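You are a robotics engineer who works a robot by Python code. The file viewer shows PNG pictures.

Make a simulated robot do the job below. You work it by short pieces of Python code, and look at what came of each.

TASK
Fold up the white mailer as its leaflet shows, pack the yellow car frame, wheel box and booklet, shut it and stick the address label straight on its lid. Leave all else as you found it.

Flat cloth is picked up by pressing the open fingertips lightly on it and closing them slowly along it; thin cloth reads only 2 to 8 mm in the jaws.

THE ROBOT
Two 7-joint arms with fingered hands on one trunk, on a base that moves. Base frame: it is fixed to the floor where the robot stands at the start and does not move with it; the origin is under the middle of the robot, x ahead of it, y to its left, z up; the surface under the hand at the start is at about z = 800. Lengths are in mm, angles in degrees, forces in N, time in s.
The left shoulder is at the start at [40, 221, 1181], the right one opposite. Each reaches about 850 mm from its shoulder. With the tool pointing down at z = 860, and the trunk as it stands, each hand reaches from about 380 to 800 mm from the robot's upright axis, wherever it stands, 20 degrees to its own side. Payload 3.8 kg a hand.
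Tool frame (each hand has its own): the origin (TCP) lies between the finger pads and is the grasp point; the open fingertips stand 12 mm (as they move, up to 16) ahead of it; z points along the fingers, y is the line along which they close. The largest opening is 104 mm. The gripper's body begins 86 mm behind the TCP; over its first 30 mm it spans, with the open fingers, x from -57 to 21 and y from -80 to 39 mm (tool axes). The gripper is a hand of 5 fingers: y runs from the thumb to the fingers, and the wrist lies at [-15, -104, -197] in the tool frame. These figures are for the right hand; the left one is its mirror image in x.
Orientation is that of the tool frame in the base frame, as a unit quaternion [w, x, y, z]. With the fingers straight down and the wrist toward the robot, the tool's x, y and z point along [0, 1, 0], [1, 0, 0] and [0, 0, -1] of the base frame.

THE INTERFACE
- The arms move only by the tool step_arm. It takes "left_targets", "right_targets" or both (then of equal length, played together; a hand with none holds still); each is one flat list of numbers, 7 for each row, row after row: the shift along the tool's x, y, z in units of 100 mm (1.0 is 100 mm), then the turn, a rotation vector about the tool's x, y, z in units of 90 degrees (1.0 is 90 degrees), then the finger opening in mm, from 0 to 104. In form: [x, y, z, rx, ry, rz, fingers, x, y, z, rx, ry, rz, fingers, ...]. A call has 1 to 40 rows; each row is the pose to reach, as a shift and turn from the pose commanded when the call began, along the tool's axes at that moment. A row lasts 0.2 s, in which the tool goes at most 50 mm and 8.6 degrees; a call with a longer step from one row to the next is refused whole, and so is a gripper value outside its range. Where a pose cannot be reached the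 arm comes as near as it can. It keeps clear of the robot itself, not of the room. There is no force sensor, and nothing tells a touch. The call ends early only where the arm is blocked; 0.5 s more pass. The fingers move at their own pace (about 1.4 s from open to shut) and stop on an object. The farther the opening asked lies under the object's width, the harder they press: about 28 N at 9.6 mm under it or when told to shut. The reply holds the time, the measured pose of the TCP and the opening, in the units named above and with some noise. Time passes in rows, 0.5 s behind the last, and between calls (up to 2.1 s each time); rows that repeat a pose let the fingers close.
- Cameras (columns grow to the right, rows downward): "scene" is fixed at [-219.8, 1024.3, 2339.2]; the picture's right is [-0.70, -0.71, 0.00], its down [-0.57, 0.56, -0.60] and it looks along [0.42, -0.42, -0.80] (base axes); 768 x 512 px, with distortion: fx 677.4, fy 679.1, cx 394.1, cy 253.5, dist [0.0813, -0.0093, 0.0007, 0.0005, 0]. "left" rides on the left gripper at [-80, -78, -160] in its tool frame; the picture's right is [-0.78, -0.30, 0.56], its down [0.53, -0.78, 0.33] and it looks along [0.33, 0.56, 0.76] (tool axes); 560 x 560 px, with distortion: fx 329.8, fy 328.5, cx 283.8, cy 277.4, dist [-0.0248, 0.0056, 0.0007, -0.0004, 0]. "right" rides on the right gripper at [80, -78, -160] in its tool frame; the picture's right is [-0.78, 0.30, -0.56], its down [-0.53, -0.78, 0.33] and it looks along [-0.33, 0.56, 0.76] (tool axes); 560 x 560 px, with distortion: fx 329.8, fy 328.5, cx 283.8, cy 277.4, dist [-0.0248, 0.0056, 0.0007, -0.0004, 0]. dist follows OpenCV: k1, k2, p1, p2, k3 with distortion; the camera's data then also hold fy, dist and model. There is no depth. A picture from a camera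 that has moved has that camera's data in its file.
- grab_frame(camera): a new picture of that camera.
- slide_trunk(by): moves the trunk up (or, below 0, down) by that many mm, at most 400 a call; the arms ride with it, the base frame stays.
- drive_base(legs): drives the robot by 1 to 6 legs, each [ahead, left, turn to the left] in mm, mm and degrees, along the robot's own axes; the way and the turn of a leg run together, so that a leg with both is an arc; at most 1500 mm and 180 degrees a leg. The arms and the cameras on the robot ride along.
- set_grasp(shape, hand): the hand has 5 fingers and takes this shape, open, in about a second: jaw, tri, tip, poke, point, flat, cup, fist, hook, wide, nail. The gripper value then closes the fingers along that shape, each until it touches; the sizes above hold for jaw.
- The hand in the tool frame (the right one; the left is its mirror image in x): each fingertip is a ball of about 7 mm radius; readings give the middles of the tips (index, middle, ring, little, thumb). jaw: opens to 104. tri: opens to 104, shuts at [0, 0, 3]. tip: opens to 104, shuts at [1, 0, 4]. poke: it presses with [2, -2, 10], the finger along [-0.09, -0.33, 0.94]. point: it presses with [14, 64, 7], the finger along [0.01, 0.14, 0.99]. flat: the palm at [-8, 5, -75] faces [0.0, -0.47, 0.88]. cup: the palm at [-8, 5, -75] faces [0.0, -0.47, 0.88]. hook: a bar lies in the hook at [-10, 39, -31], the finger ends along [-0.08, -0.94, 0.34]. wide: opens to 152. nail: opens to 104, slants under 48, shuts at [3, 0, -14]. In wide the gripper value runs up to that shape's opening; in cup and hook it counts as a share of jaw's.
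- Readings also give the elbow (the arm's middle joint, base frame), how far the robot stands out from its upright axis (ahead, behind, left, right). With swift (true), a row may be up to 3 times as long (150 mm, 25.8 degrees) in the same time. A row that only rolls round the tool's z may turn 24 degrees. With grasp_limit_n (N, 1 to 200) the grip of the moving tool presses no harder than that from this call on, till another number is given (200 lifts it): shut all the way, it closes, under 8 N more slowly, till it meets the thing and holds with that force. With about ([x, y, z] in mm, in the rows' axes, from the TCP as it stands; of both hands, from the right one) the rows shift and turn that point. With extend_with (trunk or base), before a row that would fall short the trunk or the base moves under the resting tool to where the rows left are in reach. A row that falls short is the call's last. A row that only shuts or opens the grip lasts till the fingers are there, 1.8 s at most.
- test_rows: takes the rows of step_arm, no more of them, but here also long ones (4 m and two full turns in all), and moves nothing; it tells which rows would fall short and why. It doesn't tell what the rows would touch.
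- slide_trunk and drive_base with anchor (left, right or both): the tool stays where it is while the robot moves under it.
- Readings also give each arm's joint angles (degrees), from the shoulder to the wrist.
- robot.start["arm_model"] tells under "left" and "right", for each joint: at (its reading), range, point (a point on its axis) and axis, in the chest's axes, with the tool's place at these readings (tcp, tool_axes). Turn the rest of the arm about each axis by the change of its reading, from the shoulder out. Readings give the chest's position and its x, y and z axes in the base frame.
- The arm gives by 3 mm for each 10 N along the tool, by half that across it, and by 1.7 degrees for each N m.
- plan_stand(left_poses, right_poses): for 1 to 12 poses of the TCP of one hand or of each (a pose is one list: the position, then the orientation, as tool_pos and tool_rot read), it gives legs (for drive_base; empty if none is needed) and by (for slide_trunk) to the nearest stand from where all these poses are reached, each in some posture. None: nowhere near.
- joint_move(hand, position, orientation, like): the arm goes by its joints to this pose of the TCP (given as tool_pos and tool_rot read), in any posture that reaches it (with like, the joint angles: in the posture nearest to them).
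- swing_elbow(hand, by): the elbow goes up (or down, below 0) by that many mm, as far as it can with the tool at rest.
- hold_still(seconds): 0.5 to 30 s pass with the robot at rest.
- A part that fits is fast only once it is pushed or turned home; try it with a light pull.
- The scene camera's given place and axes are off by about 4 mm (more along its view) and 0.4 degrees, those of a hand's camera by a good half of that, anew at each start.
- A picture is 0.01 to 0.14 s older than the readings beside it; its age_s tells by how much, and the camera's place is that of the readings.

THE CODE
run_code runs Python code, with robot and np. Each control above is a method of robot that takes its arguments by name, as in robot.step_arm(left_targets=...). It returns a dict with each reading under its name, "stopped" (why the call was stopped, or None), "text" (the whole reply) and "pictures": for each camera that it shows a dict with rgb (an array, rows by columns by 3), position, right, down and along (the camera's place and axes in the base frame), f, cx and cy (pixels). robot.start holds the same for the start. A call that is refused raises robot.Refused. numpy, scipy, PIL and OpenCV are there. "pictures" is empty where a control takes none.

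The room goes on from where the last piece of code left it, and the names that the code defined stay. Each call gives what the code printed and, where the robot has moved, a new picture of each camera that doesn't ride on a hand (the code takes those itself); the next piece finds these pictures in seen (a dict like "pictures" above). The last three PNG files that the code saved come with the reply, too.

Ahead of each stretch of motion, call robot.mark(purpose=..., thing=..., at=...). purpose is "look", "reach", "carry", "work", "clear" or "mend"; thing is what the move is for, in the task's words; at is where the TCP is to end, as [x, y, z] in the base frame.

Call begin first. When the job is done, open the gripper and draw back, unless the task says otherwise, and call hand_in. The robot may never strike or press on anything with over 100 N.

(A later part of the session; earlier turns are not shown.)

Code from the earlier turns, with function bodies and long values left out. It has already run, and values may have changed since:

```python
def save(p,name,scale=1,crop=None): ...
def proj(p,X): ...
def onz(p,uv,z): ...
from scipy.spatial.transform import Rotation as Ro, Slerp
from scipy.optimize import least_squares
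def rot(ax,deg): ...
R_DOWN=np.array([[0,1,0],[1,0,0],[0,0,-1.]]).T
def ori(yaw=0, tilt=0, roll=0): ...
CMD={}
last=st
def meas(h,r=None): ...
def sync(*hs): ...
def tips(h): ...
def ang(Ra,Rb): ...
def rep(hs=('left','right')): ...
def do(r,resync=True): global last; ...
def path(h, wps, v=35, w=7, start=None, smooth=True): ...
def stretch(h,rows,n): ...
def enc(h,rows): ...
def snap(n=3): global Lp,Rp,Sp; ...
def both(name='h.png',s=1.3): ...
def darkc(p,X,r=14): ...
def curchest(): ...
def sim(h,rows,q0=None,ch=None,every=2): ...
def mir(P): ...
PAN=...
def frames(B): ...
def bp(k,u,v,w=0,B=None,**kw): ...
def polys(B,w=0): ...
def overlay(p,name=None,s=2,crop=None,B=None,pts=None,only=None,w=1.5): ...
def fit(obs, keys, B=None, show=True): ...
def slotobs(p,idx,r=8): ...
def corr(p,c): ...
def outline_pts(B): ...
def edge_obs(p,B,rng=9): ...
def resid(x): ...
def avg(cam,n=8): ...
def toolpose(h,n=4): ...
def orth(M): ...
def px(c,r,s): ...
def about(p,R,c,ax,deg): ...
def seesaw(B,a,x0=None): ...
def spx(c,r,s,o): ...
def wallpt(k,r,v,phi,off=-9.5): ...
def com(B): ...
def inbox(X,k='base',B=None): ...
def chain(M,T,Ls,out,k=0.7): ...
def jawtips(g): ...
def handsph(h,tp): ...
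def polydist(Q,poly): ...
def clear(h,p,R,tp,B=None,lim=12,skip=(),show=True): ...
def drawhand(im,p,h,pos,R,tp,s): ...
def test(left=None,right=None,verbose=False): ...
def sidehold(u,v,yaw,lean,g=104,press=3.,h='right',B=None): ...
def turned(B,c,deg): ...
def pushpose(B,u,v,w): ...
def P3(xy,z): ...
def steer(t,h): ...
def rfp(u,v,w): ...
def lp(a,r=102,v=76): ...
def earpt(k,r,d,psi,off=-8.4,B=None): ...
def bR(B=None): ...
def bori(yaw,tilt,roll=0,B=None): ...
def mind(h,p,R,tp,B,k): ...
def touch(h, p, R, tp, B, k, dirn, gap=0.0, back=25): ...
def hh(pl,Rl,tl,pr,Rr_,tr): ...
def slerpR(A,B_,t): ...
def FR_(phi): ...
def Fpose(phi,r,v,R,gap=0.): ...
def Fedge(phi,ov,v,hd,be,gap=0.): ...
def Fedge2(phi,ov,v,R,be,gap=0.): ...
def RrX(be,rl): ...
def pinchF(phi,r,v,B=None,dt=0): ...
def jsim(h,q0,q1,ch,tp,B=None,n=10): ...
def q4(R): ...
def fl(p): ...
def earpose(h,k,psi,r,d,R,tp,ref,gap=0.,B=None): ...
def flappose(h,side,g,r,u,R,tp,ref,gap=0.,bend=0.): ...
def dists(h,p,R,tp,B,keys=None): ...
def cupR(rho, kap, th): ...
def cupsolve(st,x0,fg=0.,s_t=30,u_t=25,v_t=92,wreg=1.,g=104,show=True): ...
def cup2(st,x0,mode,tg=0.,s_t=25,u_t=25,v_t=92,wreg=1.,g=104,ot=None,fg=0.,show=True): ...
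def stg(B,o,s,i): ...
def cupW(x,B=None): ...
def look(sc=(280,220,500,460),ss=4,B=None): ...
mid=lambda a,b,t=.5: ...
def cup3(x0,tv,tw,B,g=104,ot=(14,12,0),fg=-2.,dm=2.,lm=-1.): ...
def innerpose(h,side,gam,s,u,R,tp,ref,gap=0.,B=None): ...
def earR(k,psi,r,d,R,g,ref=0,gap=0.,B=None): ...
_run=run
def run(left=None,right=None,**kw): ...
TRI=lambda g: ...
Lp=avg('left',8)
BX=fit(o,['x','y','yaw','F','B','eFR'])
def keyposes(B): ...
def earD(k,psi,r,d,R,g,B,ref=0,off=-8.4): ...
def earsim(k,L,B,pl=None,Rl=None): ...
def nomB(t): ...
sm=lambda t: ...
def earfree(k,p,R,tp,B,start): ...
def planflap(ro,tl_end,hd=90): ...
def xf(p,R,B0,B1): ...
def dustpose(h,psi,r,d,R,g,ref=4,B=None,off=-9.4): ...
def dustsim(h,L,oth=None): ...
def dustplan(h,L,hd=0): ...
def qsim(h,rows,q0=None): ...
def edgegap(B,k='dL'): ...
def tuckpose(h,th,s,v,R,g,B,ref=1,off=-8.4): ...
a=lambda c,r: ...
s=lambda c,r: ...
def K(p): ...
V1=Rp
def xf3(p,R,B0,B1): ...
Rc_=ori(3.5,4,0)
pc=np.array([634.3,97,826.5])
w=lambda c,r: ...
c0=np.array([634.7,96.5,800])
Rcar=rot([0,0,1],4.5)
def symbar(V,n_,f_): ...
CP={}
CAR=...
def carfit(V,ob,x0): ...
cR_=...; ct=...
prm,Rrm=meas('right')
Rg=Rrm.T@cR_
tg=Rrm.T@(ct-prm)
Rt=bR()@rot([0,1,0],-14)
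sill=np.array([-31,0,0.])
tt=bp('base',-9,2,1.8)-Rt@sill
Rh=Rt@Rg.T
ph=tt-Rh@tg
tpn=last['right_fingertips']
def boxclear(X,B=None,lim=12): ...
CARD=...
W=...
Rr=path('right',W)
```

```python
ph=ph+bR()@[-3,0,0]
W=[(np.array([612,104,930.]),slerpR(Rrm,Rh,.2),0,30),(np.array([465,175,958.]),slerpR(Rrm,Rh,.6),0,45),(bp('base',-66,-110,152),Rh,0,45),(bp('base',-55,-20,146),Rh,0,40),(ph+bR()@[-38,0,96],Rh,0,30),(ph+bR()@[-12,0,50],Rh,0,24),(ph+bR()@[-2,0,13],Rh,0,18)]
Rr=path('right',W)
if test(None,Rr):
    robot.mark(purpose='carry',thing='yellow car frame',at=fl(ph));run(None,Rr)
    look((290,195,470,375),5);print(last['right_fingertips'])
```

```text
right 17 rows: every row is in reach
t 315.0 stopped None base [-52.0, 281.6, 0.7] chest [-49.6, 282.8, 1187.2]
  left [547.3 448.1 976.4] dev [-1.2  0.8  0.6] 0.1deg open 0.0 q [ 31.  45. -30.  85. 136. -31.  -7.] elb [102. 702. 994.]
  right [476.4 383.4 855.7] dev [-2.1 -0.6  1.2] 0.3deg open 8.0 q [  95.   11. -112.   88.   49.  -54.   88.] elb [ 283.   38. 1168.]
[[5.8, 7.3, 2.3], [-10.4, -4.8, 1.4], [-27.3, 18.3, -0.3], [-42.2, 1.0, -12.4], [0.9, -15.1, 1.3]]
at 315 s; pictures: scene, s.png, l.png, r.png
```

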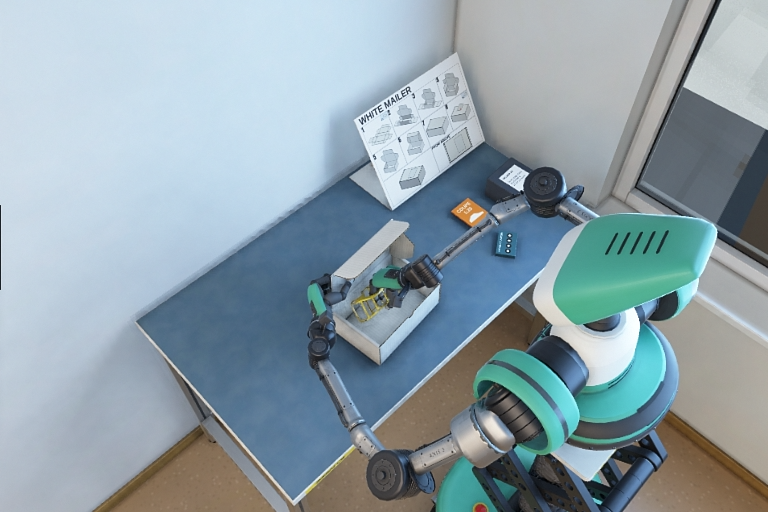

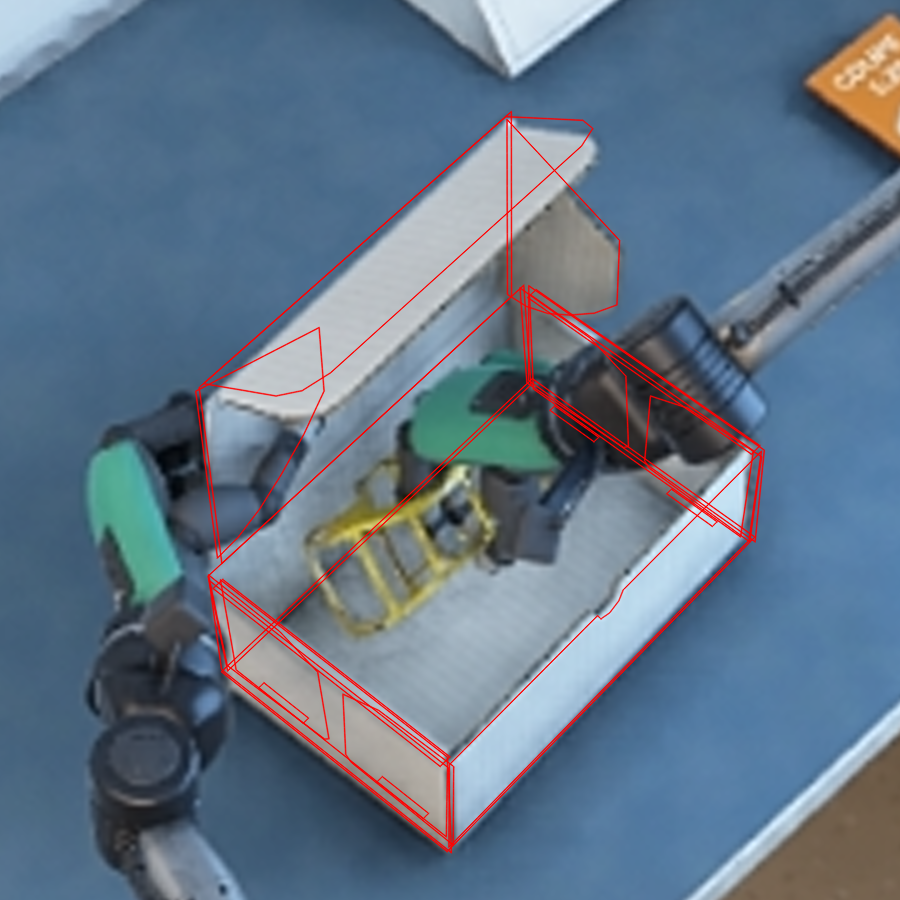

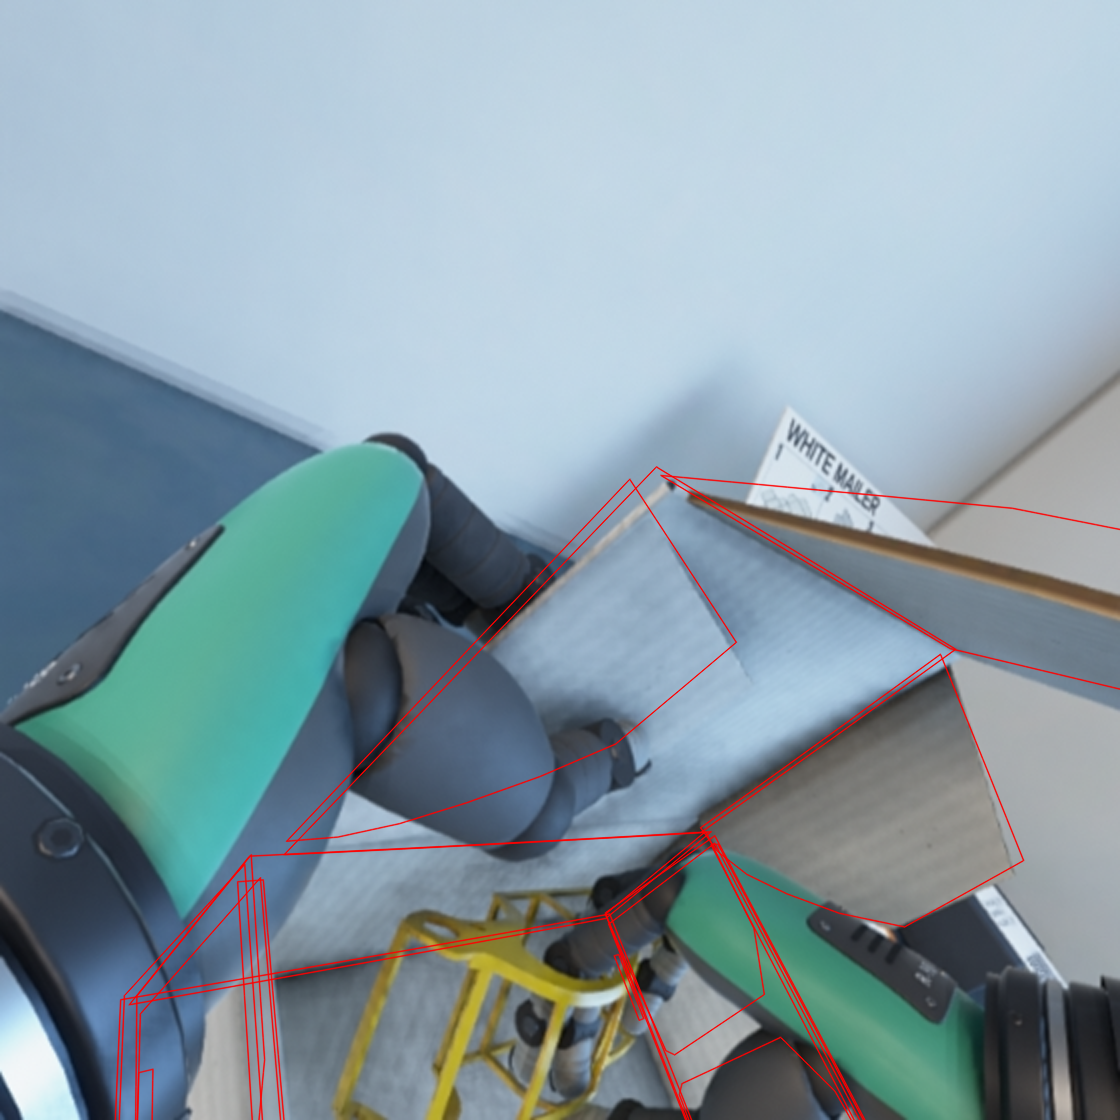

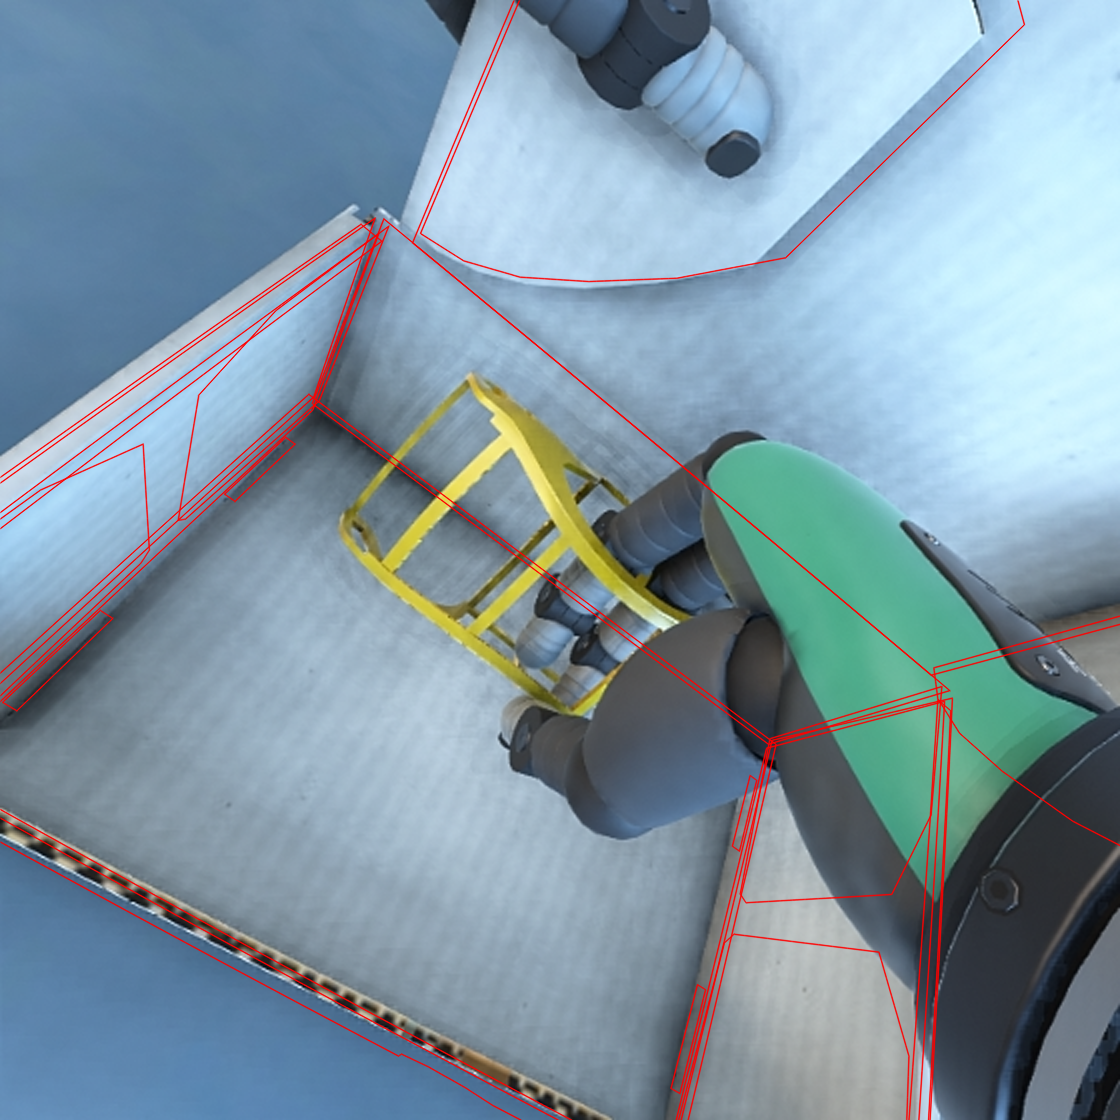

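```python
CP['sillRF']=CP['sillR']*[-1,1,1];CP['BbotF']=CP['Bbot']*[-1,1,1]
def carfit2(obs,x0):
    f=lambda x:np.concatenate([proj(V,Ro.from_rotvec(x[3:]).as_matrix()@CP[k]+x[:3])[0]-c for V,k,c in obs])
    r=least_squares(f,x0);print('res',r.fun.round(1));return r.x[:3],Ro.from_rotvec(r.x[3:]).as_matrix()
ob=[(Rp,'rrN',px(473,633,2)),(Rp,'rrF',px(567,542,2)),(Rp,'bootN',px(387,568,2)),(Rp,'bootF',px(507,441,2)),(Rp,'frN',px(572,711,2)),(Rp,'sillRF',px(597,477,2)),(Lp,'sillRF',px(497,897,2)),(Lp,'bootF',px(478,968,2)),(Lp,'rrF',px(556,1010,2))]
ct,cR_=carfit2(ob,[*tt,0,-.8,0])
print(inbox(ct).round(),Ro.from_matrix(bR().T@cR_).as_euler('ZYX',degrees=True));print(inbox(CAR@cR_.T+ct).round())
print('tips in car',((tips('right')-ct)@cR_).round())
overlay(Rp,'r.png',2,None,pts=CAR@cR_.T+ct,only=['base']);overlay(Lp,'l.png',2,None,pts=CAR@cR_.T+ct,only=['base']);
```

```text
res [-1.  -0.5  0.2 -2.4  3.3  0.2 -1.2  2.3 -2.9 -2.6  0.7  0.8  0.7  2.2  0.8  3.4  1.6 -3.9]
[48.  4. 50.] [ -6.9 -49.6   9.1]
[[ 28. -33.  22.]
 [ 28.  32.  29.]
 [ 26.  79.  38.]
 [ 25. -70.  22.]
 [ 11. -71.  32.]
 [ 14.  75.  48.]
 [ -3.   8.  64.]
 [ -1. -12.  60.]
 [  1.  28.  63.]
 [ 68. -38.  69.]
 [ 68.  27.  76.]
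 [ 63.  74.  82.]
 [ 64. -74.  67.]
 [ 51. -76.  80.]
 [ 51.  70.  92.]
 [ 26.   4.  97.]
 [ 27. -16.  94.]
 [ 29.  24.  97.]]
tips in car [[-15.   9.  21.]
 [-21.  -8.  30.]
 [ -3. -22.  12.]
 [ -4. -39.  31.]
 [-28.   2.  38.]]
at 315 s; pictures: r.png, l.png
```

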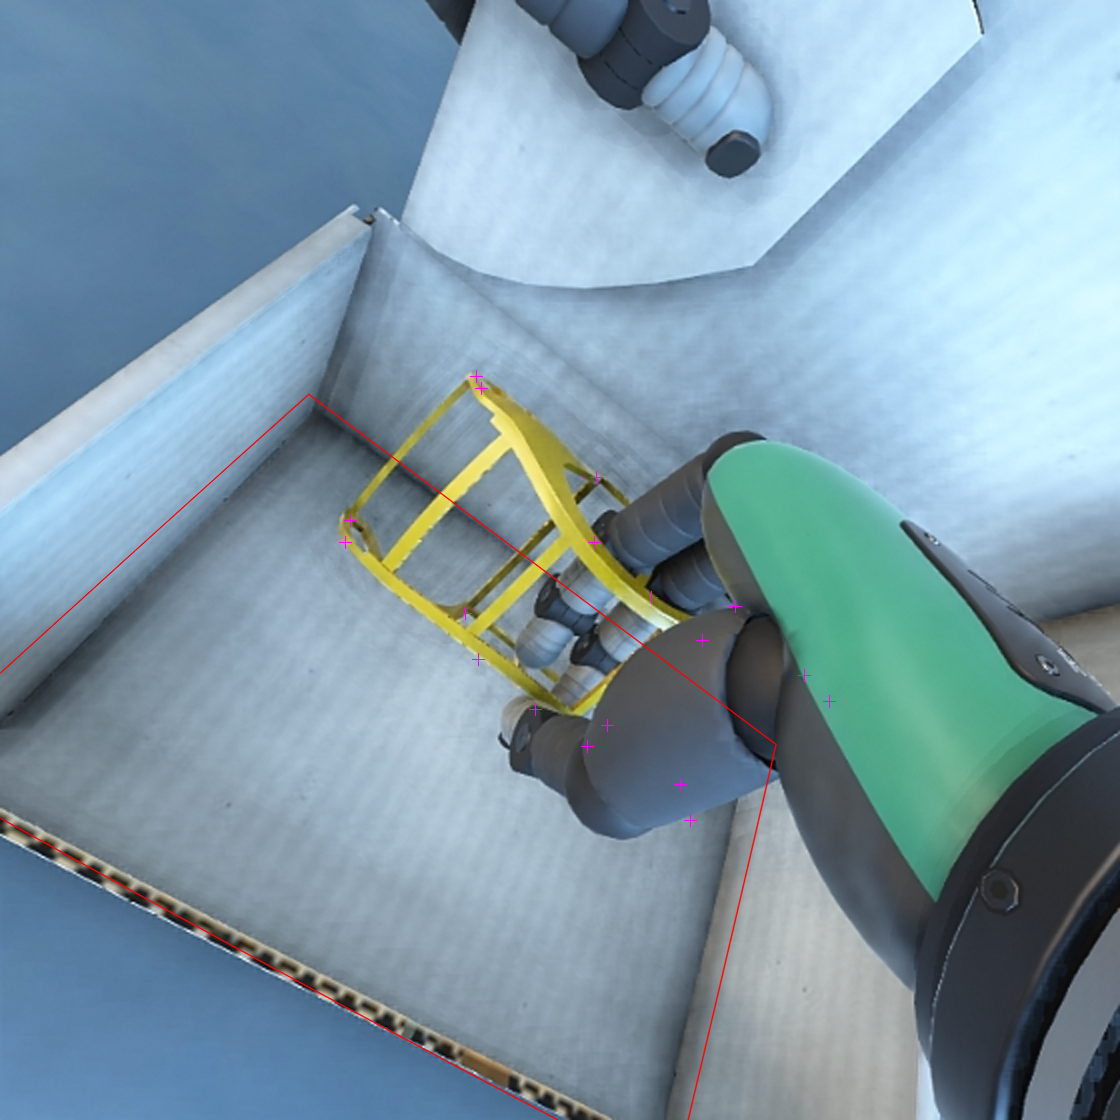

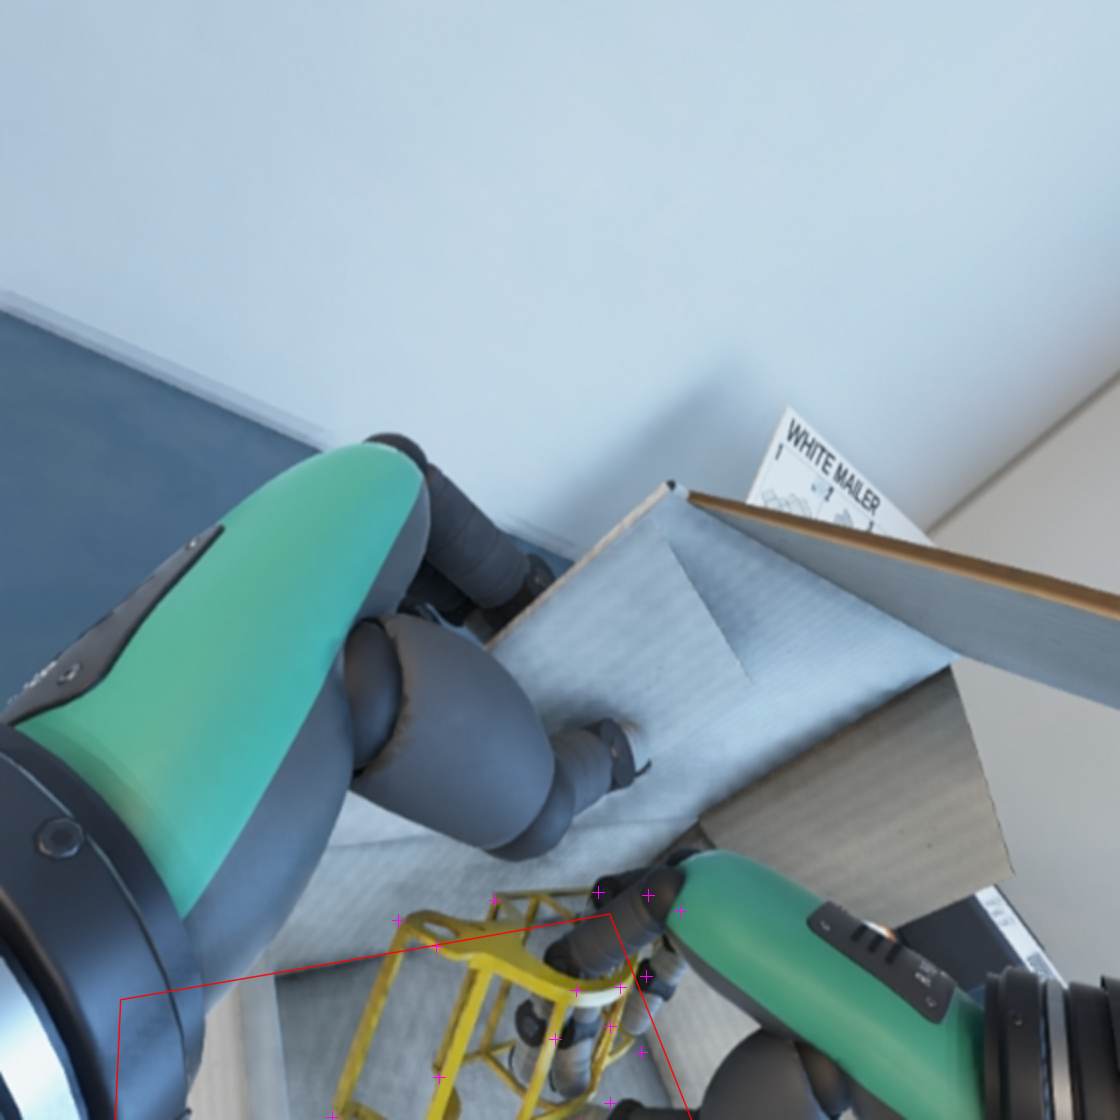

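```python
import inspect
snap()
save(Rp,'r.png',2); save(Lp,'l.png',2); save(Sp,'s.png',4,(280,220,500,460))
print(meas('right') if callable(meas) else meas)
print(CAR)
```

```text
(array([476.4, 383.4, 855.7]), array([[-0.2,  1. ,  0. ],
       [ 1. ,  0.2,  0.1],
       [ 0.1,  0. , -1. ]]))
[[-31. -40.   0.]
 [-31.  26.   0.]
 [-29.  73.   4.]
 [-30. -76.   4.]
 [-31. -76.  22.]
 [-29.  70.  20.]
 [-22.   5.  47.]
 [-22. -15.  45.]
 [-22.  25.  43.]
 [ 31. -40.   0.]
 [ 31.  26.   0.]
 [ 29.  73.   4.]
 [ 30. -76.   4.]
 [ 31. -76.  22.]
 [ 29.  70.  20.]
 [ 22.   5.  47.]
 [ 22. -15.  45.]
 [ 22.  25.  43.]]
at 315 s; pictures: r.png, l.png, s.png
```

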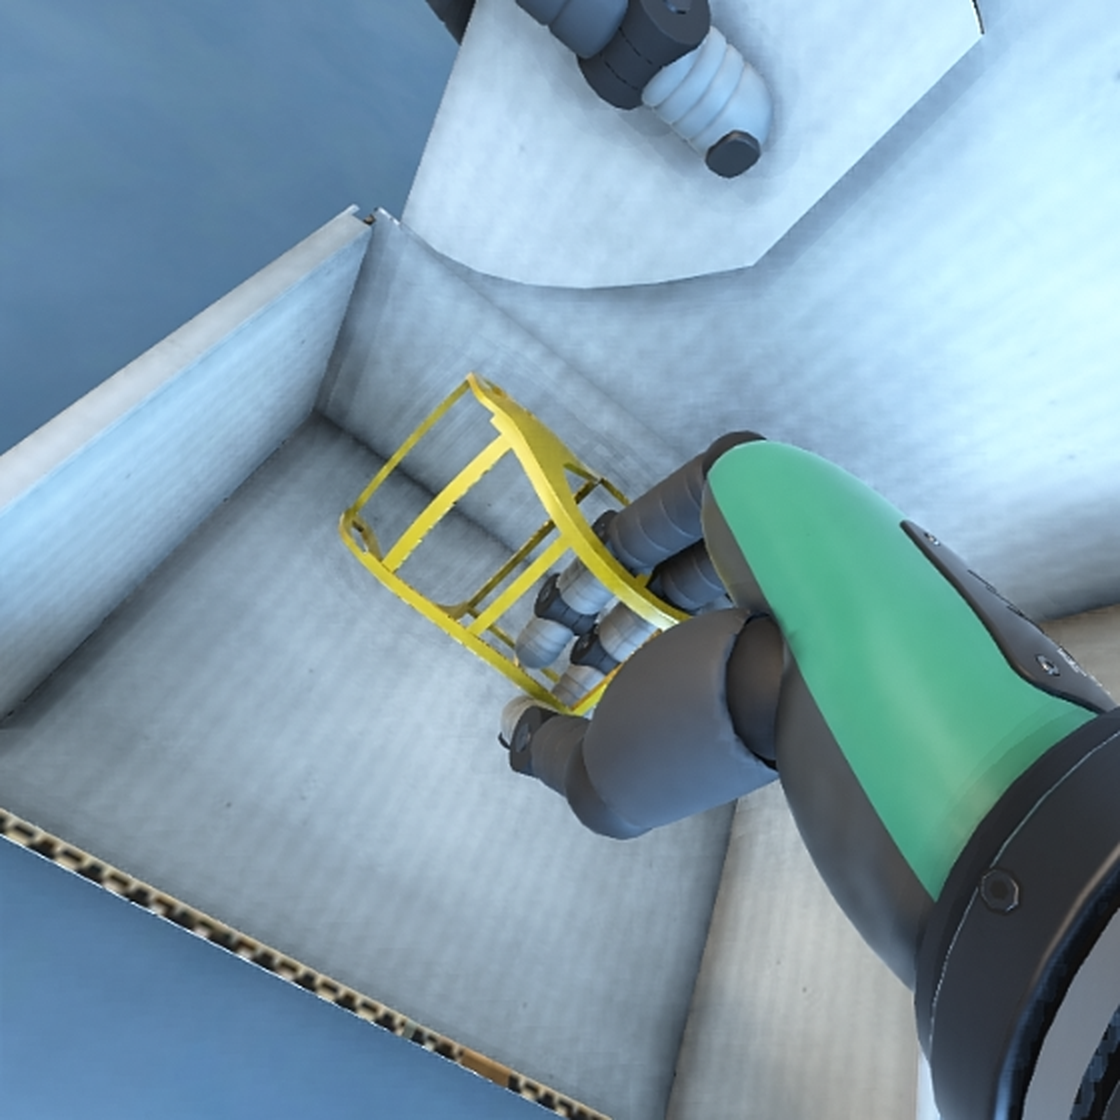

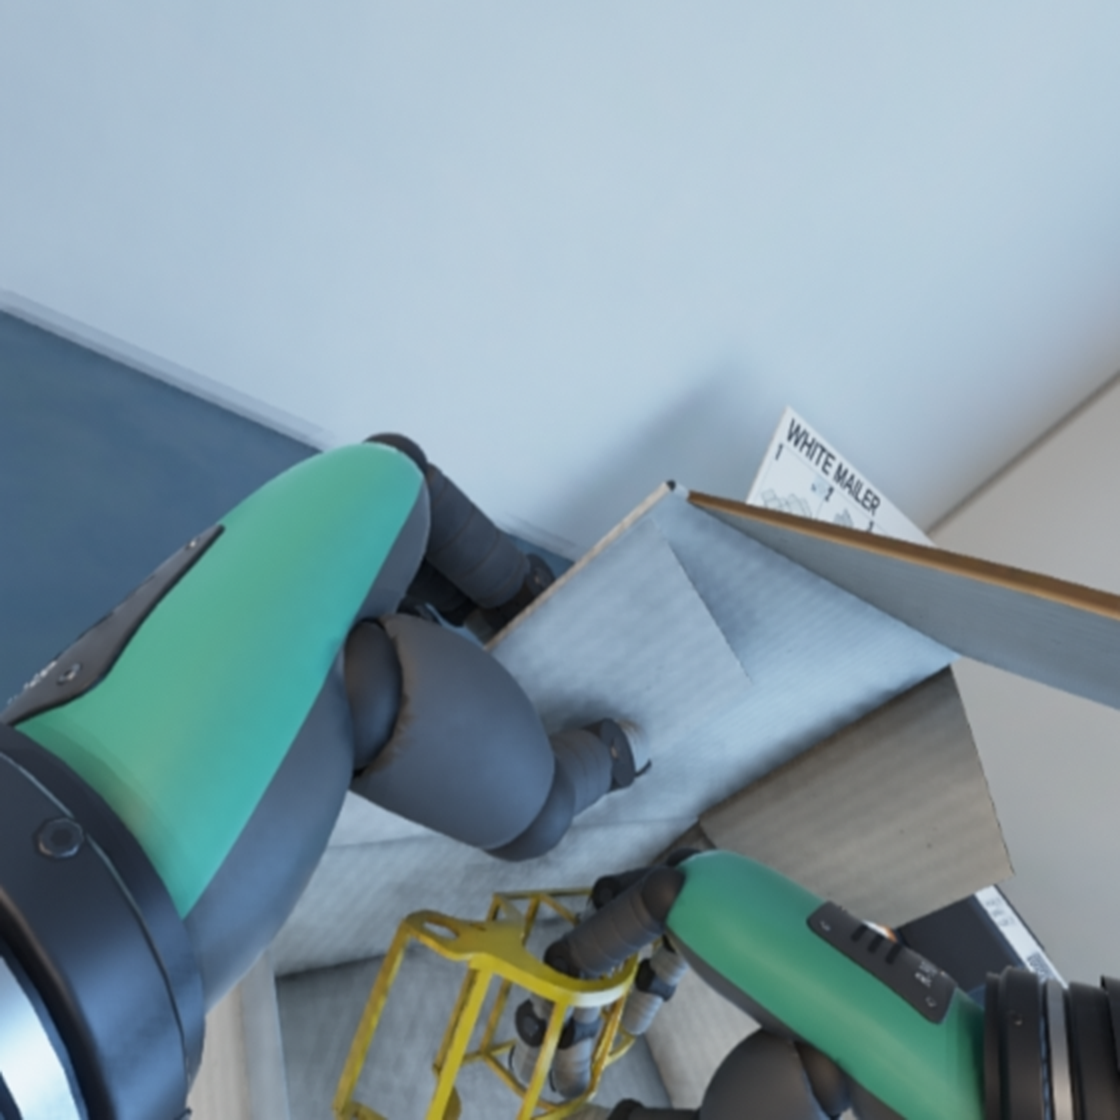

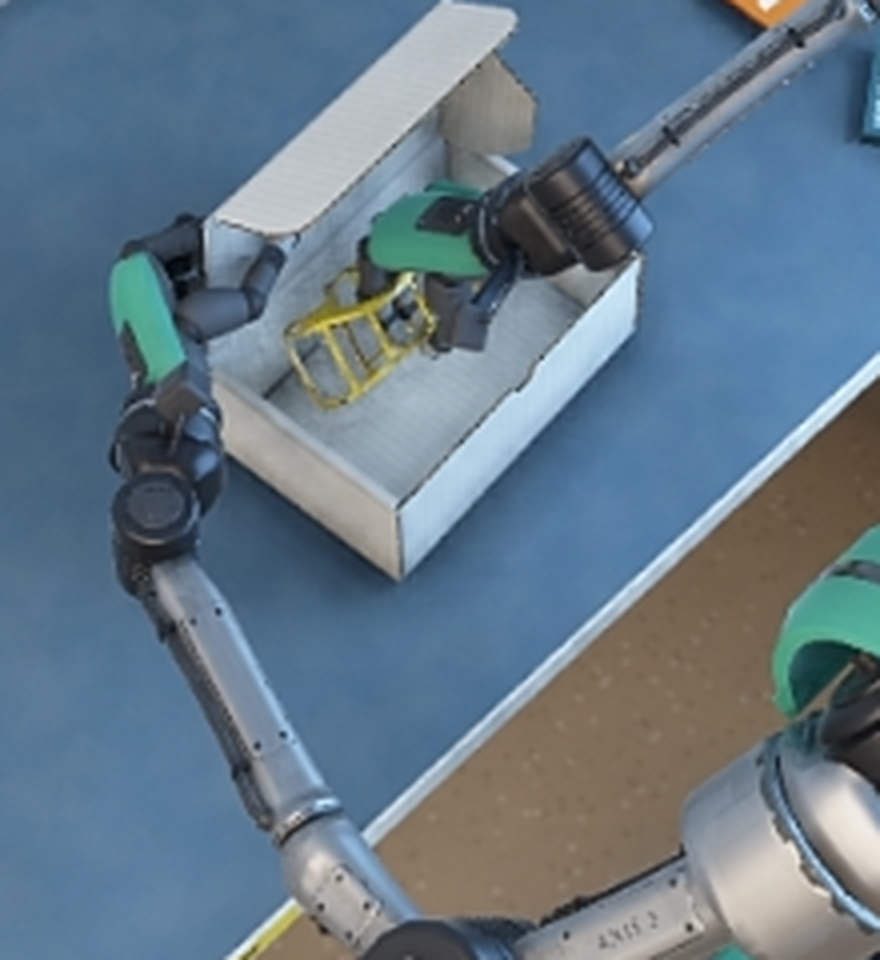

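```python
np.set_printoptions(precision=1,suppress=True)
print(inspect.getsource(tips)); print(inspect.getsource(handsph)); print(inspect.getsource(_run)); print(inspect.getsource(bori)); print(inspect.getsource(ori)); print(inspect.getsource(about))
tp=np.array(tips('right'));print(tp)
p,R=meas('right')
print('tips box',inbox(tp@R.T+p))
X=CAR@cR_.T+ct
print(inbox(X))
print(CMD['right'][0],p)
```

```text
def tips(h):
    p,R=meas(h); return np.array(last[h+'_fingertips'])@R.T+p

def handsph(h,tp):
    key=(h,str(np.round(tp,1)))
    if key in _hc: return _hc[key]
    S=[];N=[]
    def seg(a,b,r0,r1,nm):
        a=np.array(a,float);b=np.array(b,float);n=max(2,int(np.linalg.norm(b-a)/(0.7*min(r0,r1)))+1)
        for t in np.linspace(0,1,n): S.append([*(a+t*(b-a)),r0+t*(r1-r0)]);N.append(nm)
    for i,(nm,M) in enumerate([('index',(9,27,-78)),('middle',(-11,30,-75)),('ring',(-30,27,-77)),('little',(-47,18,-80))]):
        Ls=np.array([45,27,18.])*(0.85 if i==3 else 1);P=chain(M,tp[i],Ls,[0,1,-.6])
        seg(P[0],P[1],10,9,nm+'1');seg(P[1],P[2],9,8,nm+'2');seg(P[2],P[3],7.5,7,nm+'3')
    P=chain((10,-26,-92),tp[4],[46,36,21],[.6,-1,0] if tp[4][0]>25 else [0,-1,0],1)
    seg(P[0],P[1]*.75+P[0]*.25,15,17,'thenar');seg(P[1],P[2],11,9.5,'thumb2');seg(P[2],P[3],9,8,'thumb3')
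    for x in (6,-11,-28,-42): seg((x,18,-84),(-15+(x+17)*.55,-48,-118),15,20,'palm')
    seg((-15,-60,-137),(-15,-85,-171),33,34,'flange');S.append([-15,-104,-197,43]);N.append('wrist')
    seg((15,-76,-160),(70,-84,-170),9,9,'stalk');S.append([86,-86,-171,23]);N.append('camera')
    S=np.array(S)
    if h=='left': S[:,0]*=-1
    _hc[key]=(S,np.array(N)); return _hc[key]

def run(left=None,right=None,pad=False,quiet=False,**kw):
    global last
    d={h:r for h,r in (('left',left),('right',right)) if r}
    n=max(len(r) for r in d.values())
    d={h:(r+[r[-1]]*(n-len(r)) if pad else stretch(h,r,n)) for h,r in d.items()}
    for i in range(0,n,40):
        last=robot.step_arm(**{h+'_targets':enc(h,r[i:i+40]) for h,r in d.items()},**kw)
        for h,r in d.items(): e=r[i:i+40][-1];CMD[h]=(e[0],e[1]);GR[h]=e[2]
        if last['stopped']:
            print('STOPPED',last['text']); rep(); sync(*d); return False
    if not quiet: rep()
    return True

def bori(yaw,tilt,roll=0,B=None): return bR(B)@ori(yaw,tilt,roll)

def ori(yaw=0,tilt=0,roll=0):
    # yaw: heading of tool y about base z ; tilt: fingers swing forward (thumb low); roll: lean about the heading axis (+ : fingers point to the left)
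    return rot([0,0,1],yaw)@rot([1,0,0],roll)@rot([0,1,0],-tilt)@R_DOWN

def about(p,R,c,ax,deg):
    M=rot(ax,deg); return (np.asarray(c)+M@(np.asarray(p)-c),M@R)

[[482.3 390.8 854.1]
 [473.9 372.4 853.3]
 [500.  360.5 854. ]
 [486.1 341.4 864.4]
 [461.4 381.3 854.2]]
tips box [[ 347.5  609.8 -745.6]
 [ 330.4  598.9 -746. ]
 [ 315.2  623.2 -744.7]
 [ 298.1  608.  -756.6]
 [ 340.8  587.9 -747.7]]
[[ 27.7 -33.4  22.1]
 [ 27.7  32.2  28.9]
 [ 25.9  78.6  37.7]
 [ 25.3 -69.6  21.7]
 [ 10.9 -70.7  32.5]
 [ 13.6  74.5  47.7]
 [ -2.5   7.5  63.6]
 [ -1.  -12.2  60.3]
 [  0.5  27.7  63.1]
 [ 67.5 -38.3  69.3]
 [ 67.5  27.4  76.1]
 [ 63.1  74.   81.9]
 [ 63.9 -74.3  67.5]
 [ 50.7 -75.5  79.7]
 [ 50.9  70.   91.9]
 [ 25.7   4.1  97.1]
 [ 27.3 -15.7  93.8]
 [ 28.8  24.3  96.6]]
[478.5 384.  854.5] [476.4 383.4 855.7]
at 315 s; pictures: none, as the robot has not moved
```

```python
tp0=np.array(last['right_fingertips']);print(tp0)
p,R=meas('right')
U,Vv,W=bR().T
carT=(R.T@(ct-p),R.T@cR_)
def carat(p,R): return (CAR@carT[1].T+carT[0])@R.T+p
R1=rot(U,-6)@R
for u in (-12,-18):
  for tl in (0,5):
    Rr=rot(Vv,tl)@R1
    p1=bp('base',u,3,32)
    X=inbox(carat(p1,Rr));print(u,tl,X[:4].round(0).tolist())
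    clear('right',p1,Rr,tp0,lim=25)
for g,u,w_ in ((30,-14,33),(60,-8,34),(80,-4,35),(92,-2,36),(92,-2,60),(92,-4,90),(80,-20,120),(80,-40,150)):
    print(g,u,end=' ');clear('right',bp('base',u,3,w_),R1,jawtips(g),lim=25)
rows=path('right',[(bp('base',-16,3,40),R1,0,14),(bp('base',-16,3,32),R1,0,4)])
test(None,rows);print(qsim('right',rows))
```

```text
[[  5.8   7.3   2.3]
 [-10.4  -4.8   1.4]
 [-27.3  18.3  -0.3]
 [-42.2   1.  -12.4]
 [  0.9 -15.1   1.3]]
-12 0 [[1.0, -40.0, 4.0], [1.0, 26.0, 4.0], [-1.0, 73.0, 8.0], [-2.0, -76.0, 7.0]]
{'base': ('thumb3', 21), 'F': ('thenar', 15), 'table': ('thumb3', 24)}
-12 5 [[-2.0, -40.0, 3.0], [-2.0, 26.0, 3.0], [-3.0, 73.0, 7.0], [-4.0, -76.0, 7.0]]
{'base': ('index3', 21), 'F': ('thenar', 20), 'table': ('index3', 23)}
-18 0 [[-5.0, -40.0, 4.0], [-5.0, 26.0, 4.0], [-7.0, 73.0, 8.0], [-8.0, -76.0, 7.0]]
{'base': ('thumb3', 21), 'F': ('thenar', 9), 'table': ('thumb3', 24)}
-18 5 [[-8.0, -40.0, 3.0], [-8.0, 26.0, 3.0], [-9.0, 73.0, 7.0], [-10.0, -76.0, 7.0]]
{'base': ('index3', 21), 'F': ('thenar', 14), 'table': ('index3', 23)}
30 -14 {'base': ('index3', 20), 'F': ('thenar', 11), 'table': ('index3', 23)}
60 -8 {'base': ('index3', 22), 'F': ('thumb2', 13), 'table': ('index3', 24)}
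80 -4 {'base': ('index3', 23), 'F': ('thumb2', 12), 'B': ('ring2', 18), 'lid': ('ring1', 21)}
92 -2 {'base': ('thumb3', 24), 'F': ('thumb2', 11), 'B': ('ring2', 12), 'lid': ('ring1', 18)}
92 -2 {'F': ('thumb2', 12), 'B': ('ring2', 14), 'lid': ('ring2', 15)}
92 -4 {'F': ('thumb3', 16), 'B': ('ring3', 22), 'lid': ('ring2', 16)}
80 -20 {'F': ('thumb3', 24)}
80 -40 {}
right 5 rows: every row is in reach
('emax 0 mmin 35 dq 5', array([ 76.,  13., -94.,  91.,  34., -72.,  77.]))
at 315 s; pictures: scene
```

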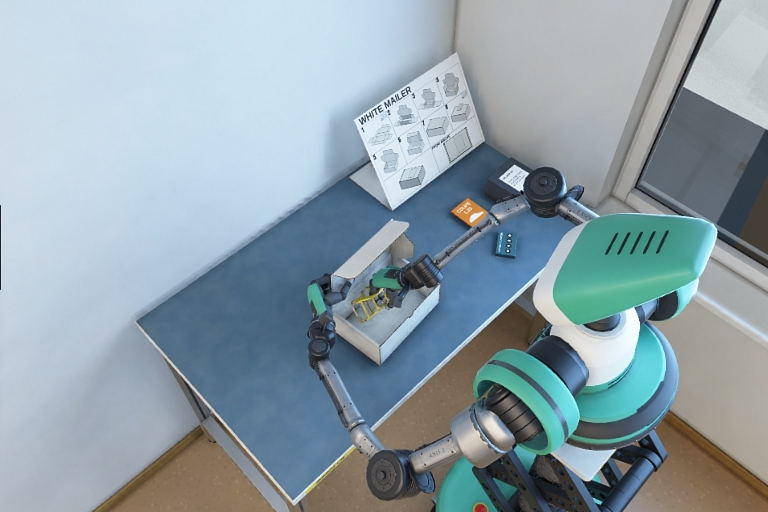

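```python
R2=rot(Vv,4)@R1
pe=bp('base',-14,3,30)
robot.mark(purpose='carry',thing='yellow car frame',at=pe.tolist())
rows=path('right',[(bp('base',-13,3,38),R2,0,12),(pe,R2,0,4)])
if test(None,rows): run(None,rows)
snap();save(Rp,'r.png',2); save(Lp,'l.png',2); save(Sp,'s.png',4,(280,220,500,460))
print(last['right_fingertips'])
```

```text
right 5 rows: every row is in reach
t 316.2 stopped None base [-52.0, 281.6, 0.7] chest [-49.8, 282.8, 1186.8]
  left [547.  448.  976.4] dev [-1.5  0.7  0.6] 0.2deg open 0.0 q [ 31.  45. -30.  85. 136. -31.  -7.] elb [ 104.  699. 1000.]
  right [446.5 379.7 833.7] dev [-1.3  1.8  2.4] 0.5deg open 7.9 q [  95.    8. -113.   88.   53.  -59.   86.] elb [ 285.   54. 1166.]
[[5.8, 7.3, 2.3], [-10.4, -4.8, 1.4], [-27.3, 18.3, -0.3], [-41.9, 0.8, -12.1], [0.1, -15.3, 1.3]]
at 316 s; pictures: scene, r.png, l.png, s.png
```

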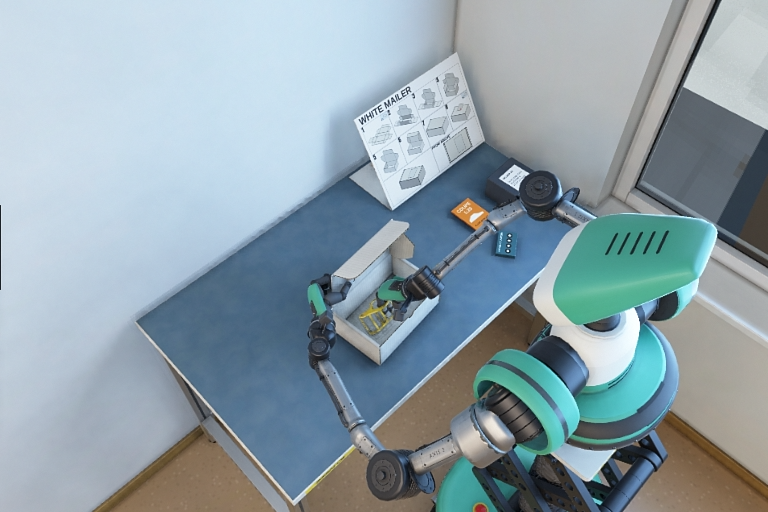

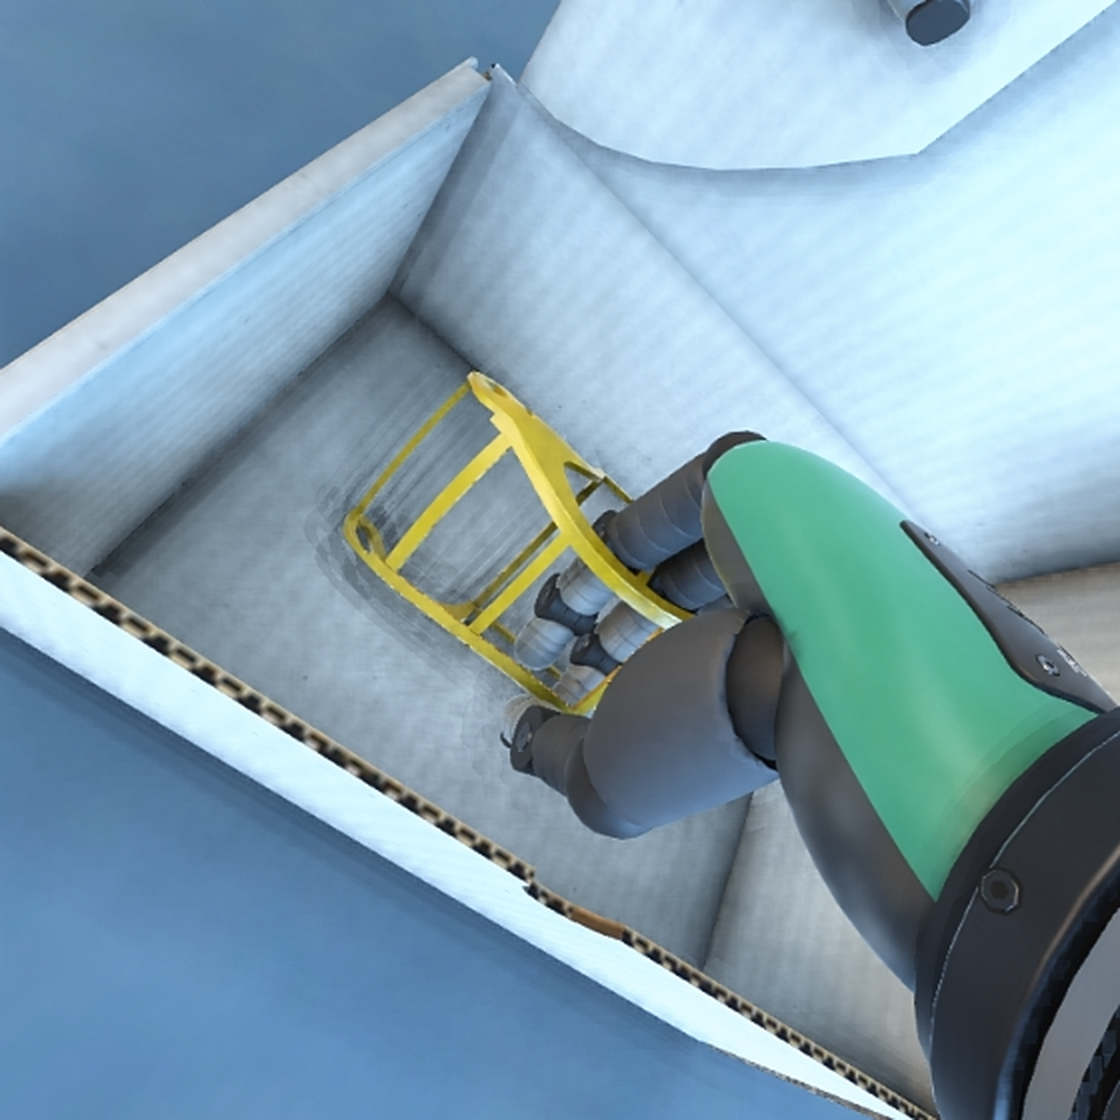

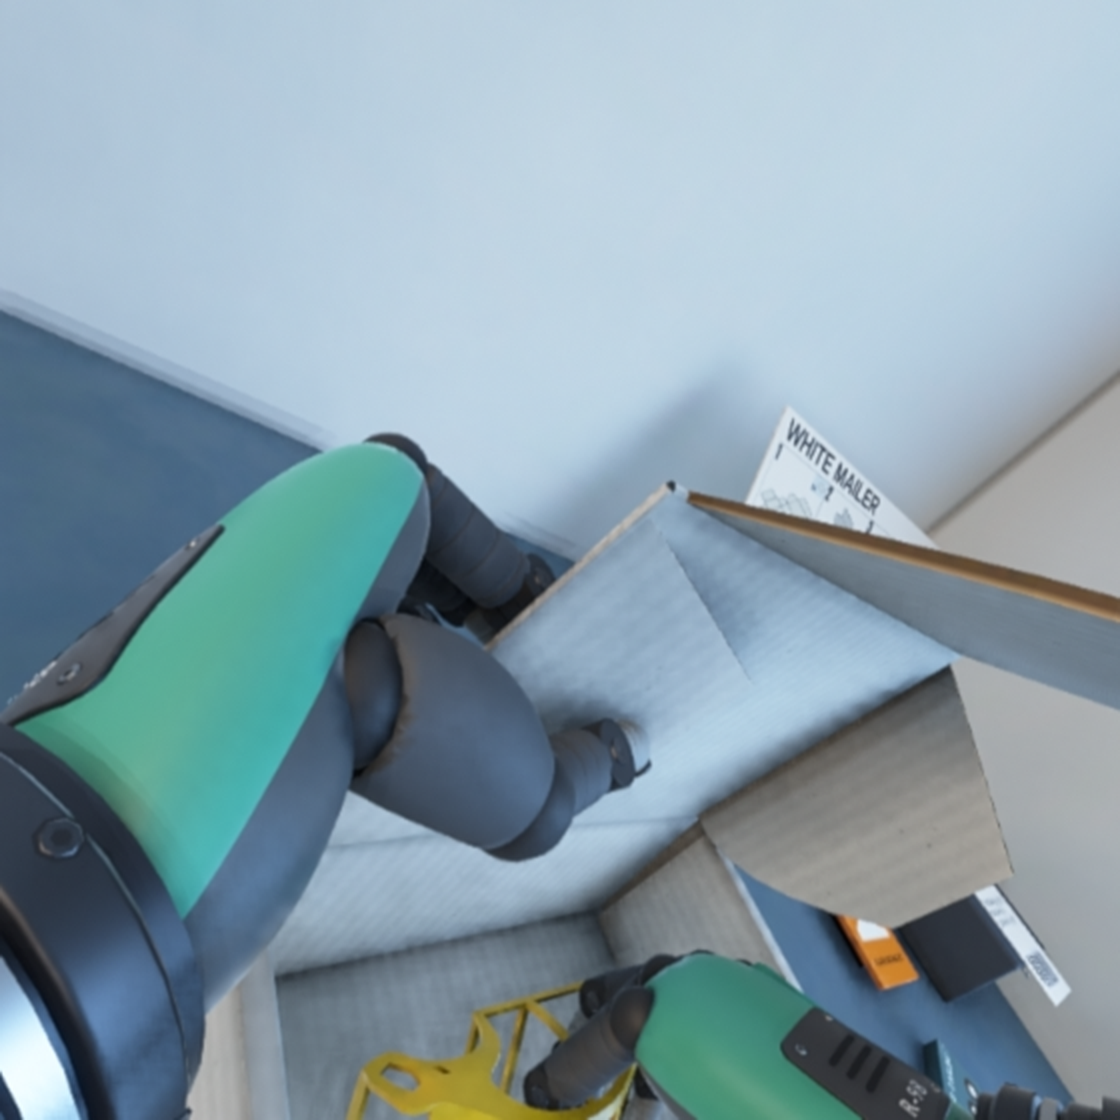

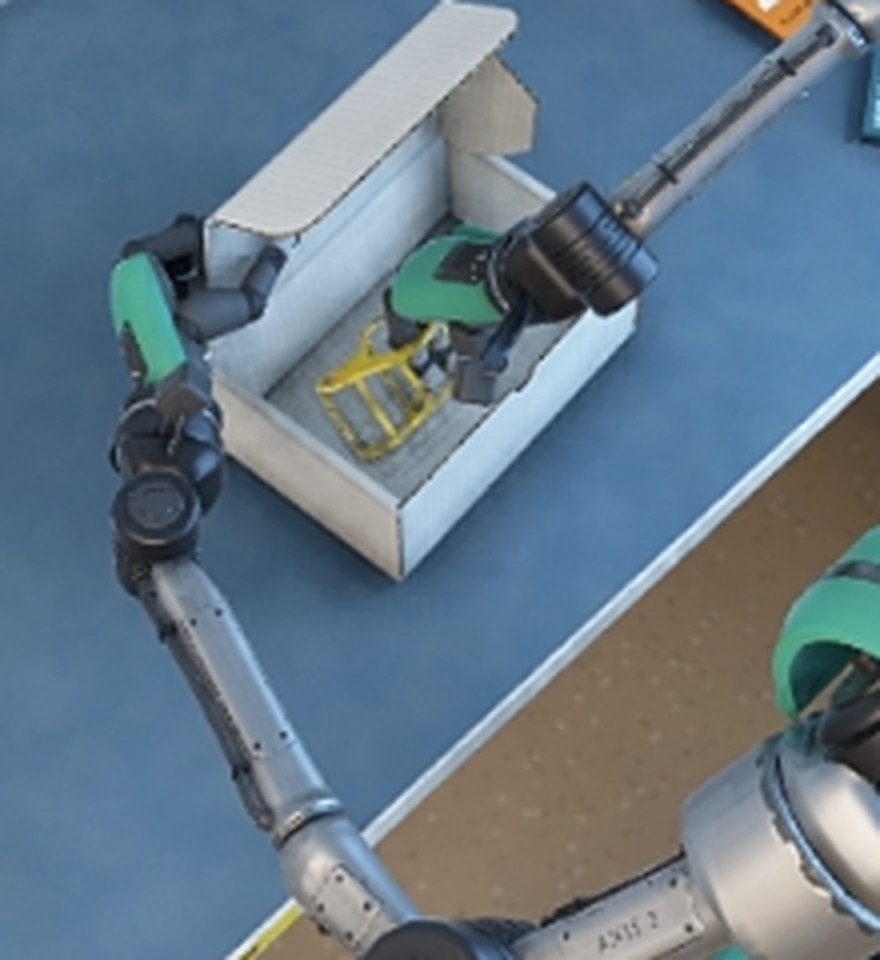

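```python
pe=bp('base',-2,3,36)
robot.mark(purpose='clear',thing='yellow car frame',at=pe.tolist())
rows=[]
n=8
for i in range(1,n+1):
    s_=i/n
    rows.append((bp('base',-14+12*s_,3,30+6*s_**2),slerpR(R2,R1,s_),14+(92-14)*s_))
if test(None,rows): run(None,rows)
snap();save(Rp,'r.png',2); save(Lp,'l.png',2); save(Sp,'s.png',4,(280,220,500,460))
print(last['right_fingertips'])
```

```text
right 8 rows: every row is in reach
t 318.3 stopped None base [-52.0, 281.6, 0.7] chest [-49.6, 282.7, 1186.8]
  left [547.2 447.9 976.4] dev [-1.3  0.6  0.6] 0.3deg open 0.0 q [ 31.  45. -30.  85. 136. -31.  -7.] elb [103. 702. 999.]
  right [458.8 379.5 839.9] dev [-1.   0.7  2.6] 0.3deg open 87.8 q [  96.    8. -114.   88.   49.  -60.   89.] elb [ 283.   56. 1168.]
[[6.7, 59.7, 1.2], [-10.9, 59.9, -0.2], [-27.6, 66.4, -2.4], [-43.0, 47.3, -13.5], [-0.3, -53.4, 2.7]]
at 318 s; pictures: scene, r.png, l.png, s.png
```

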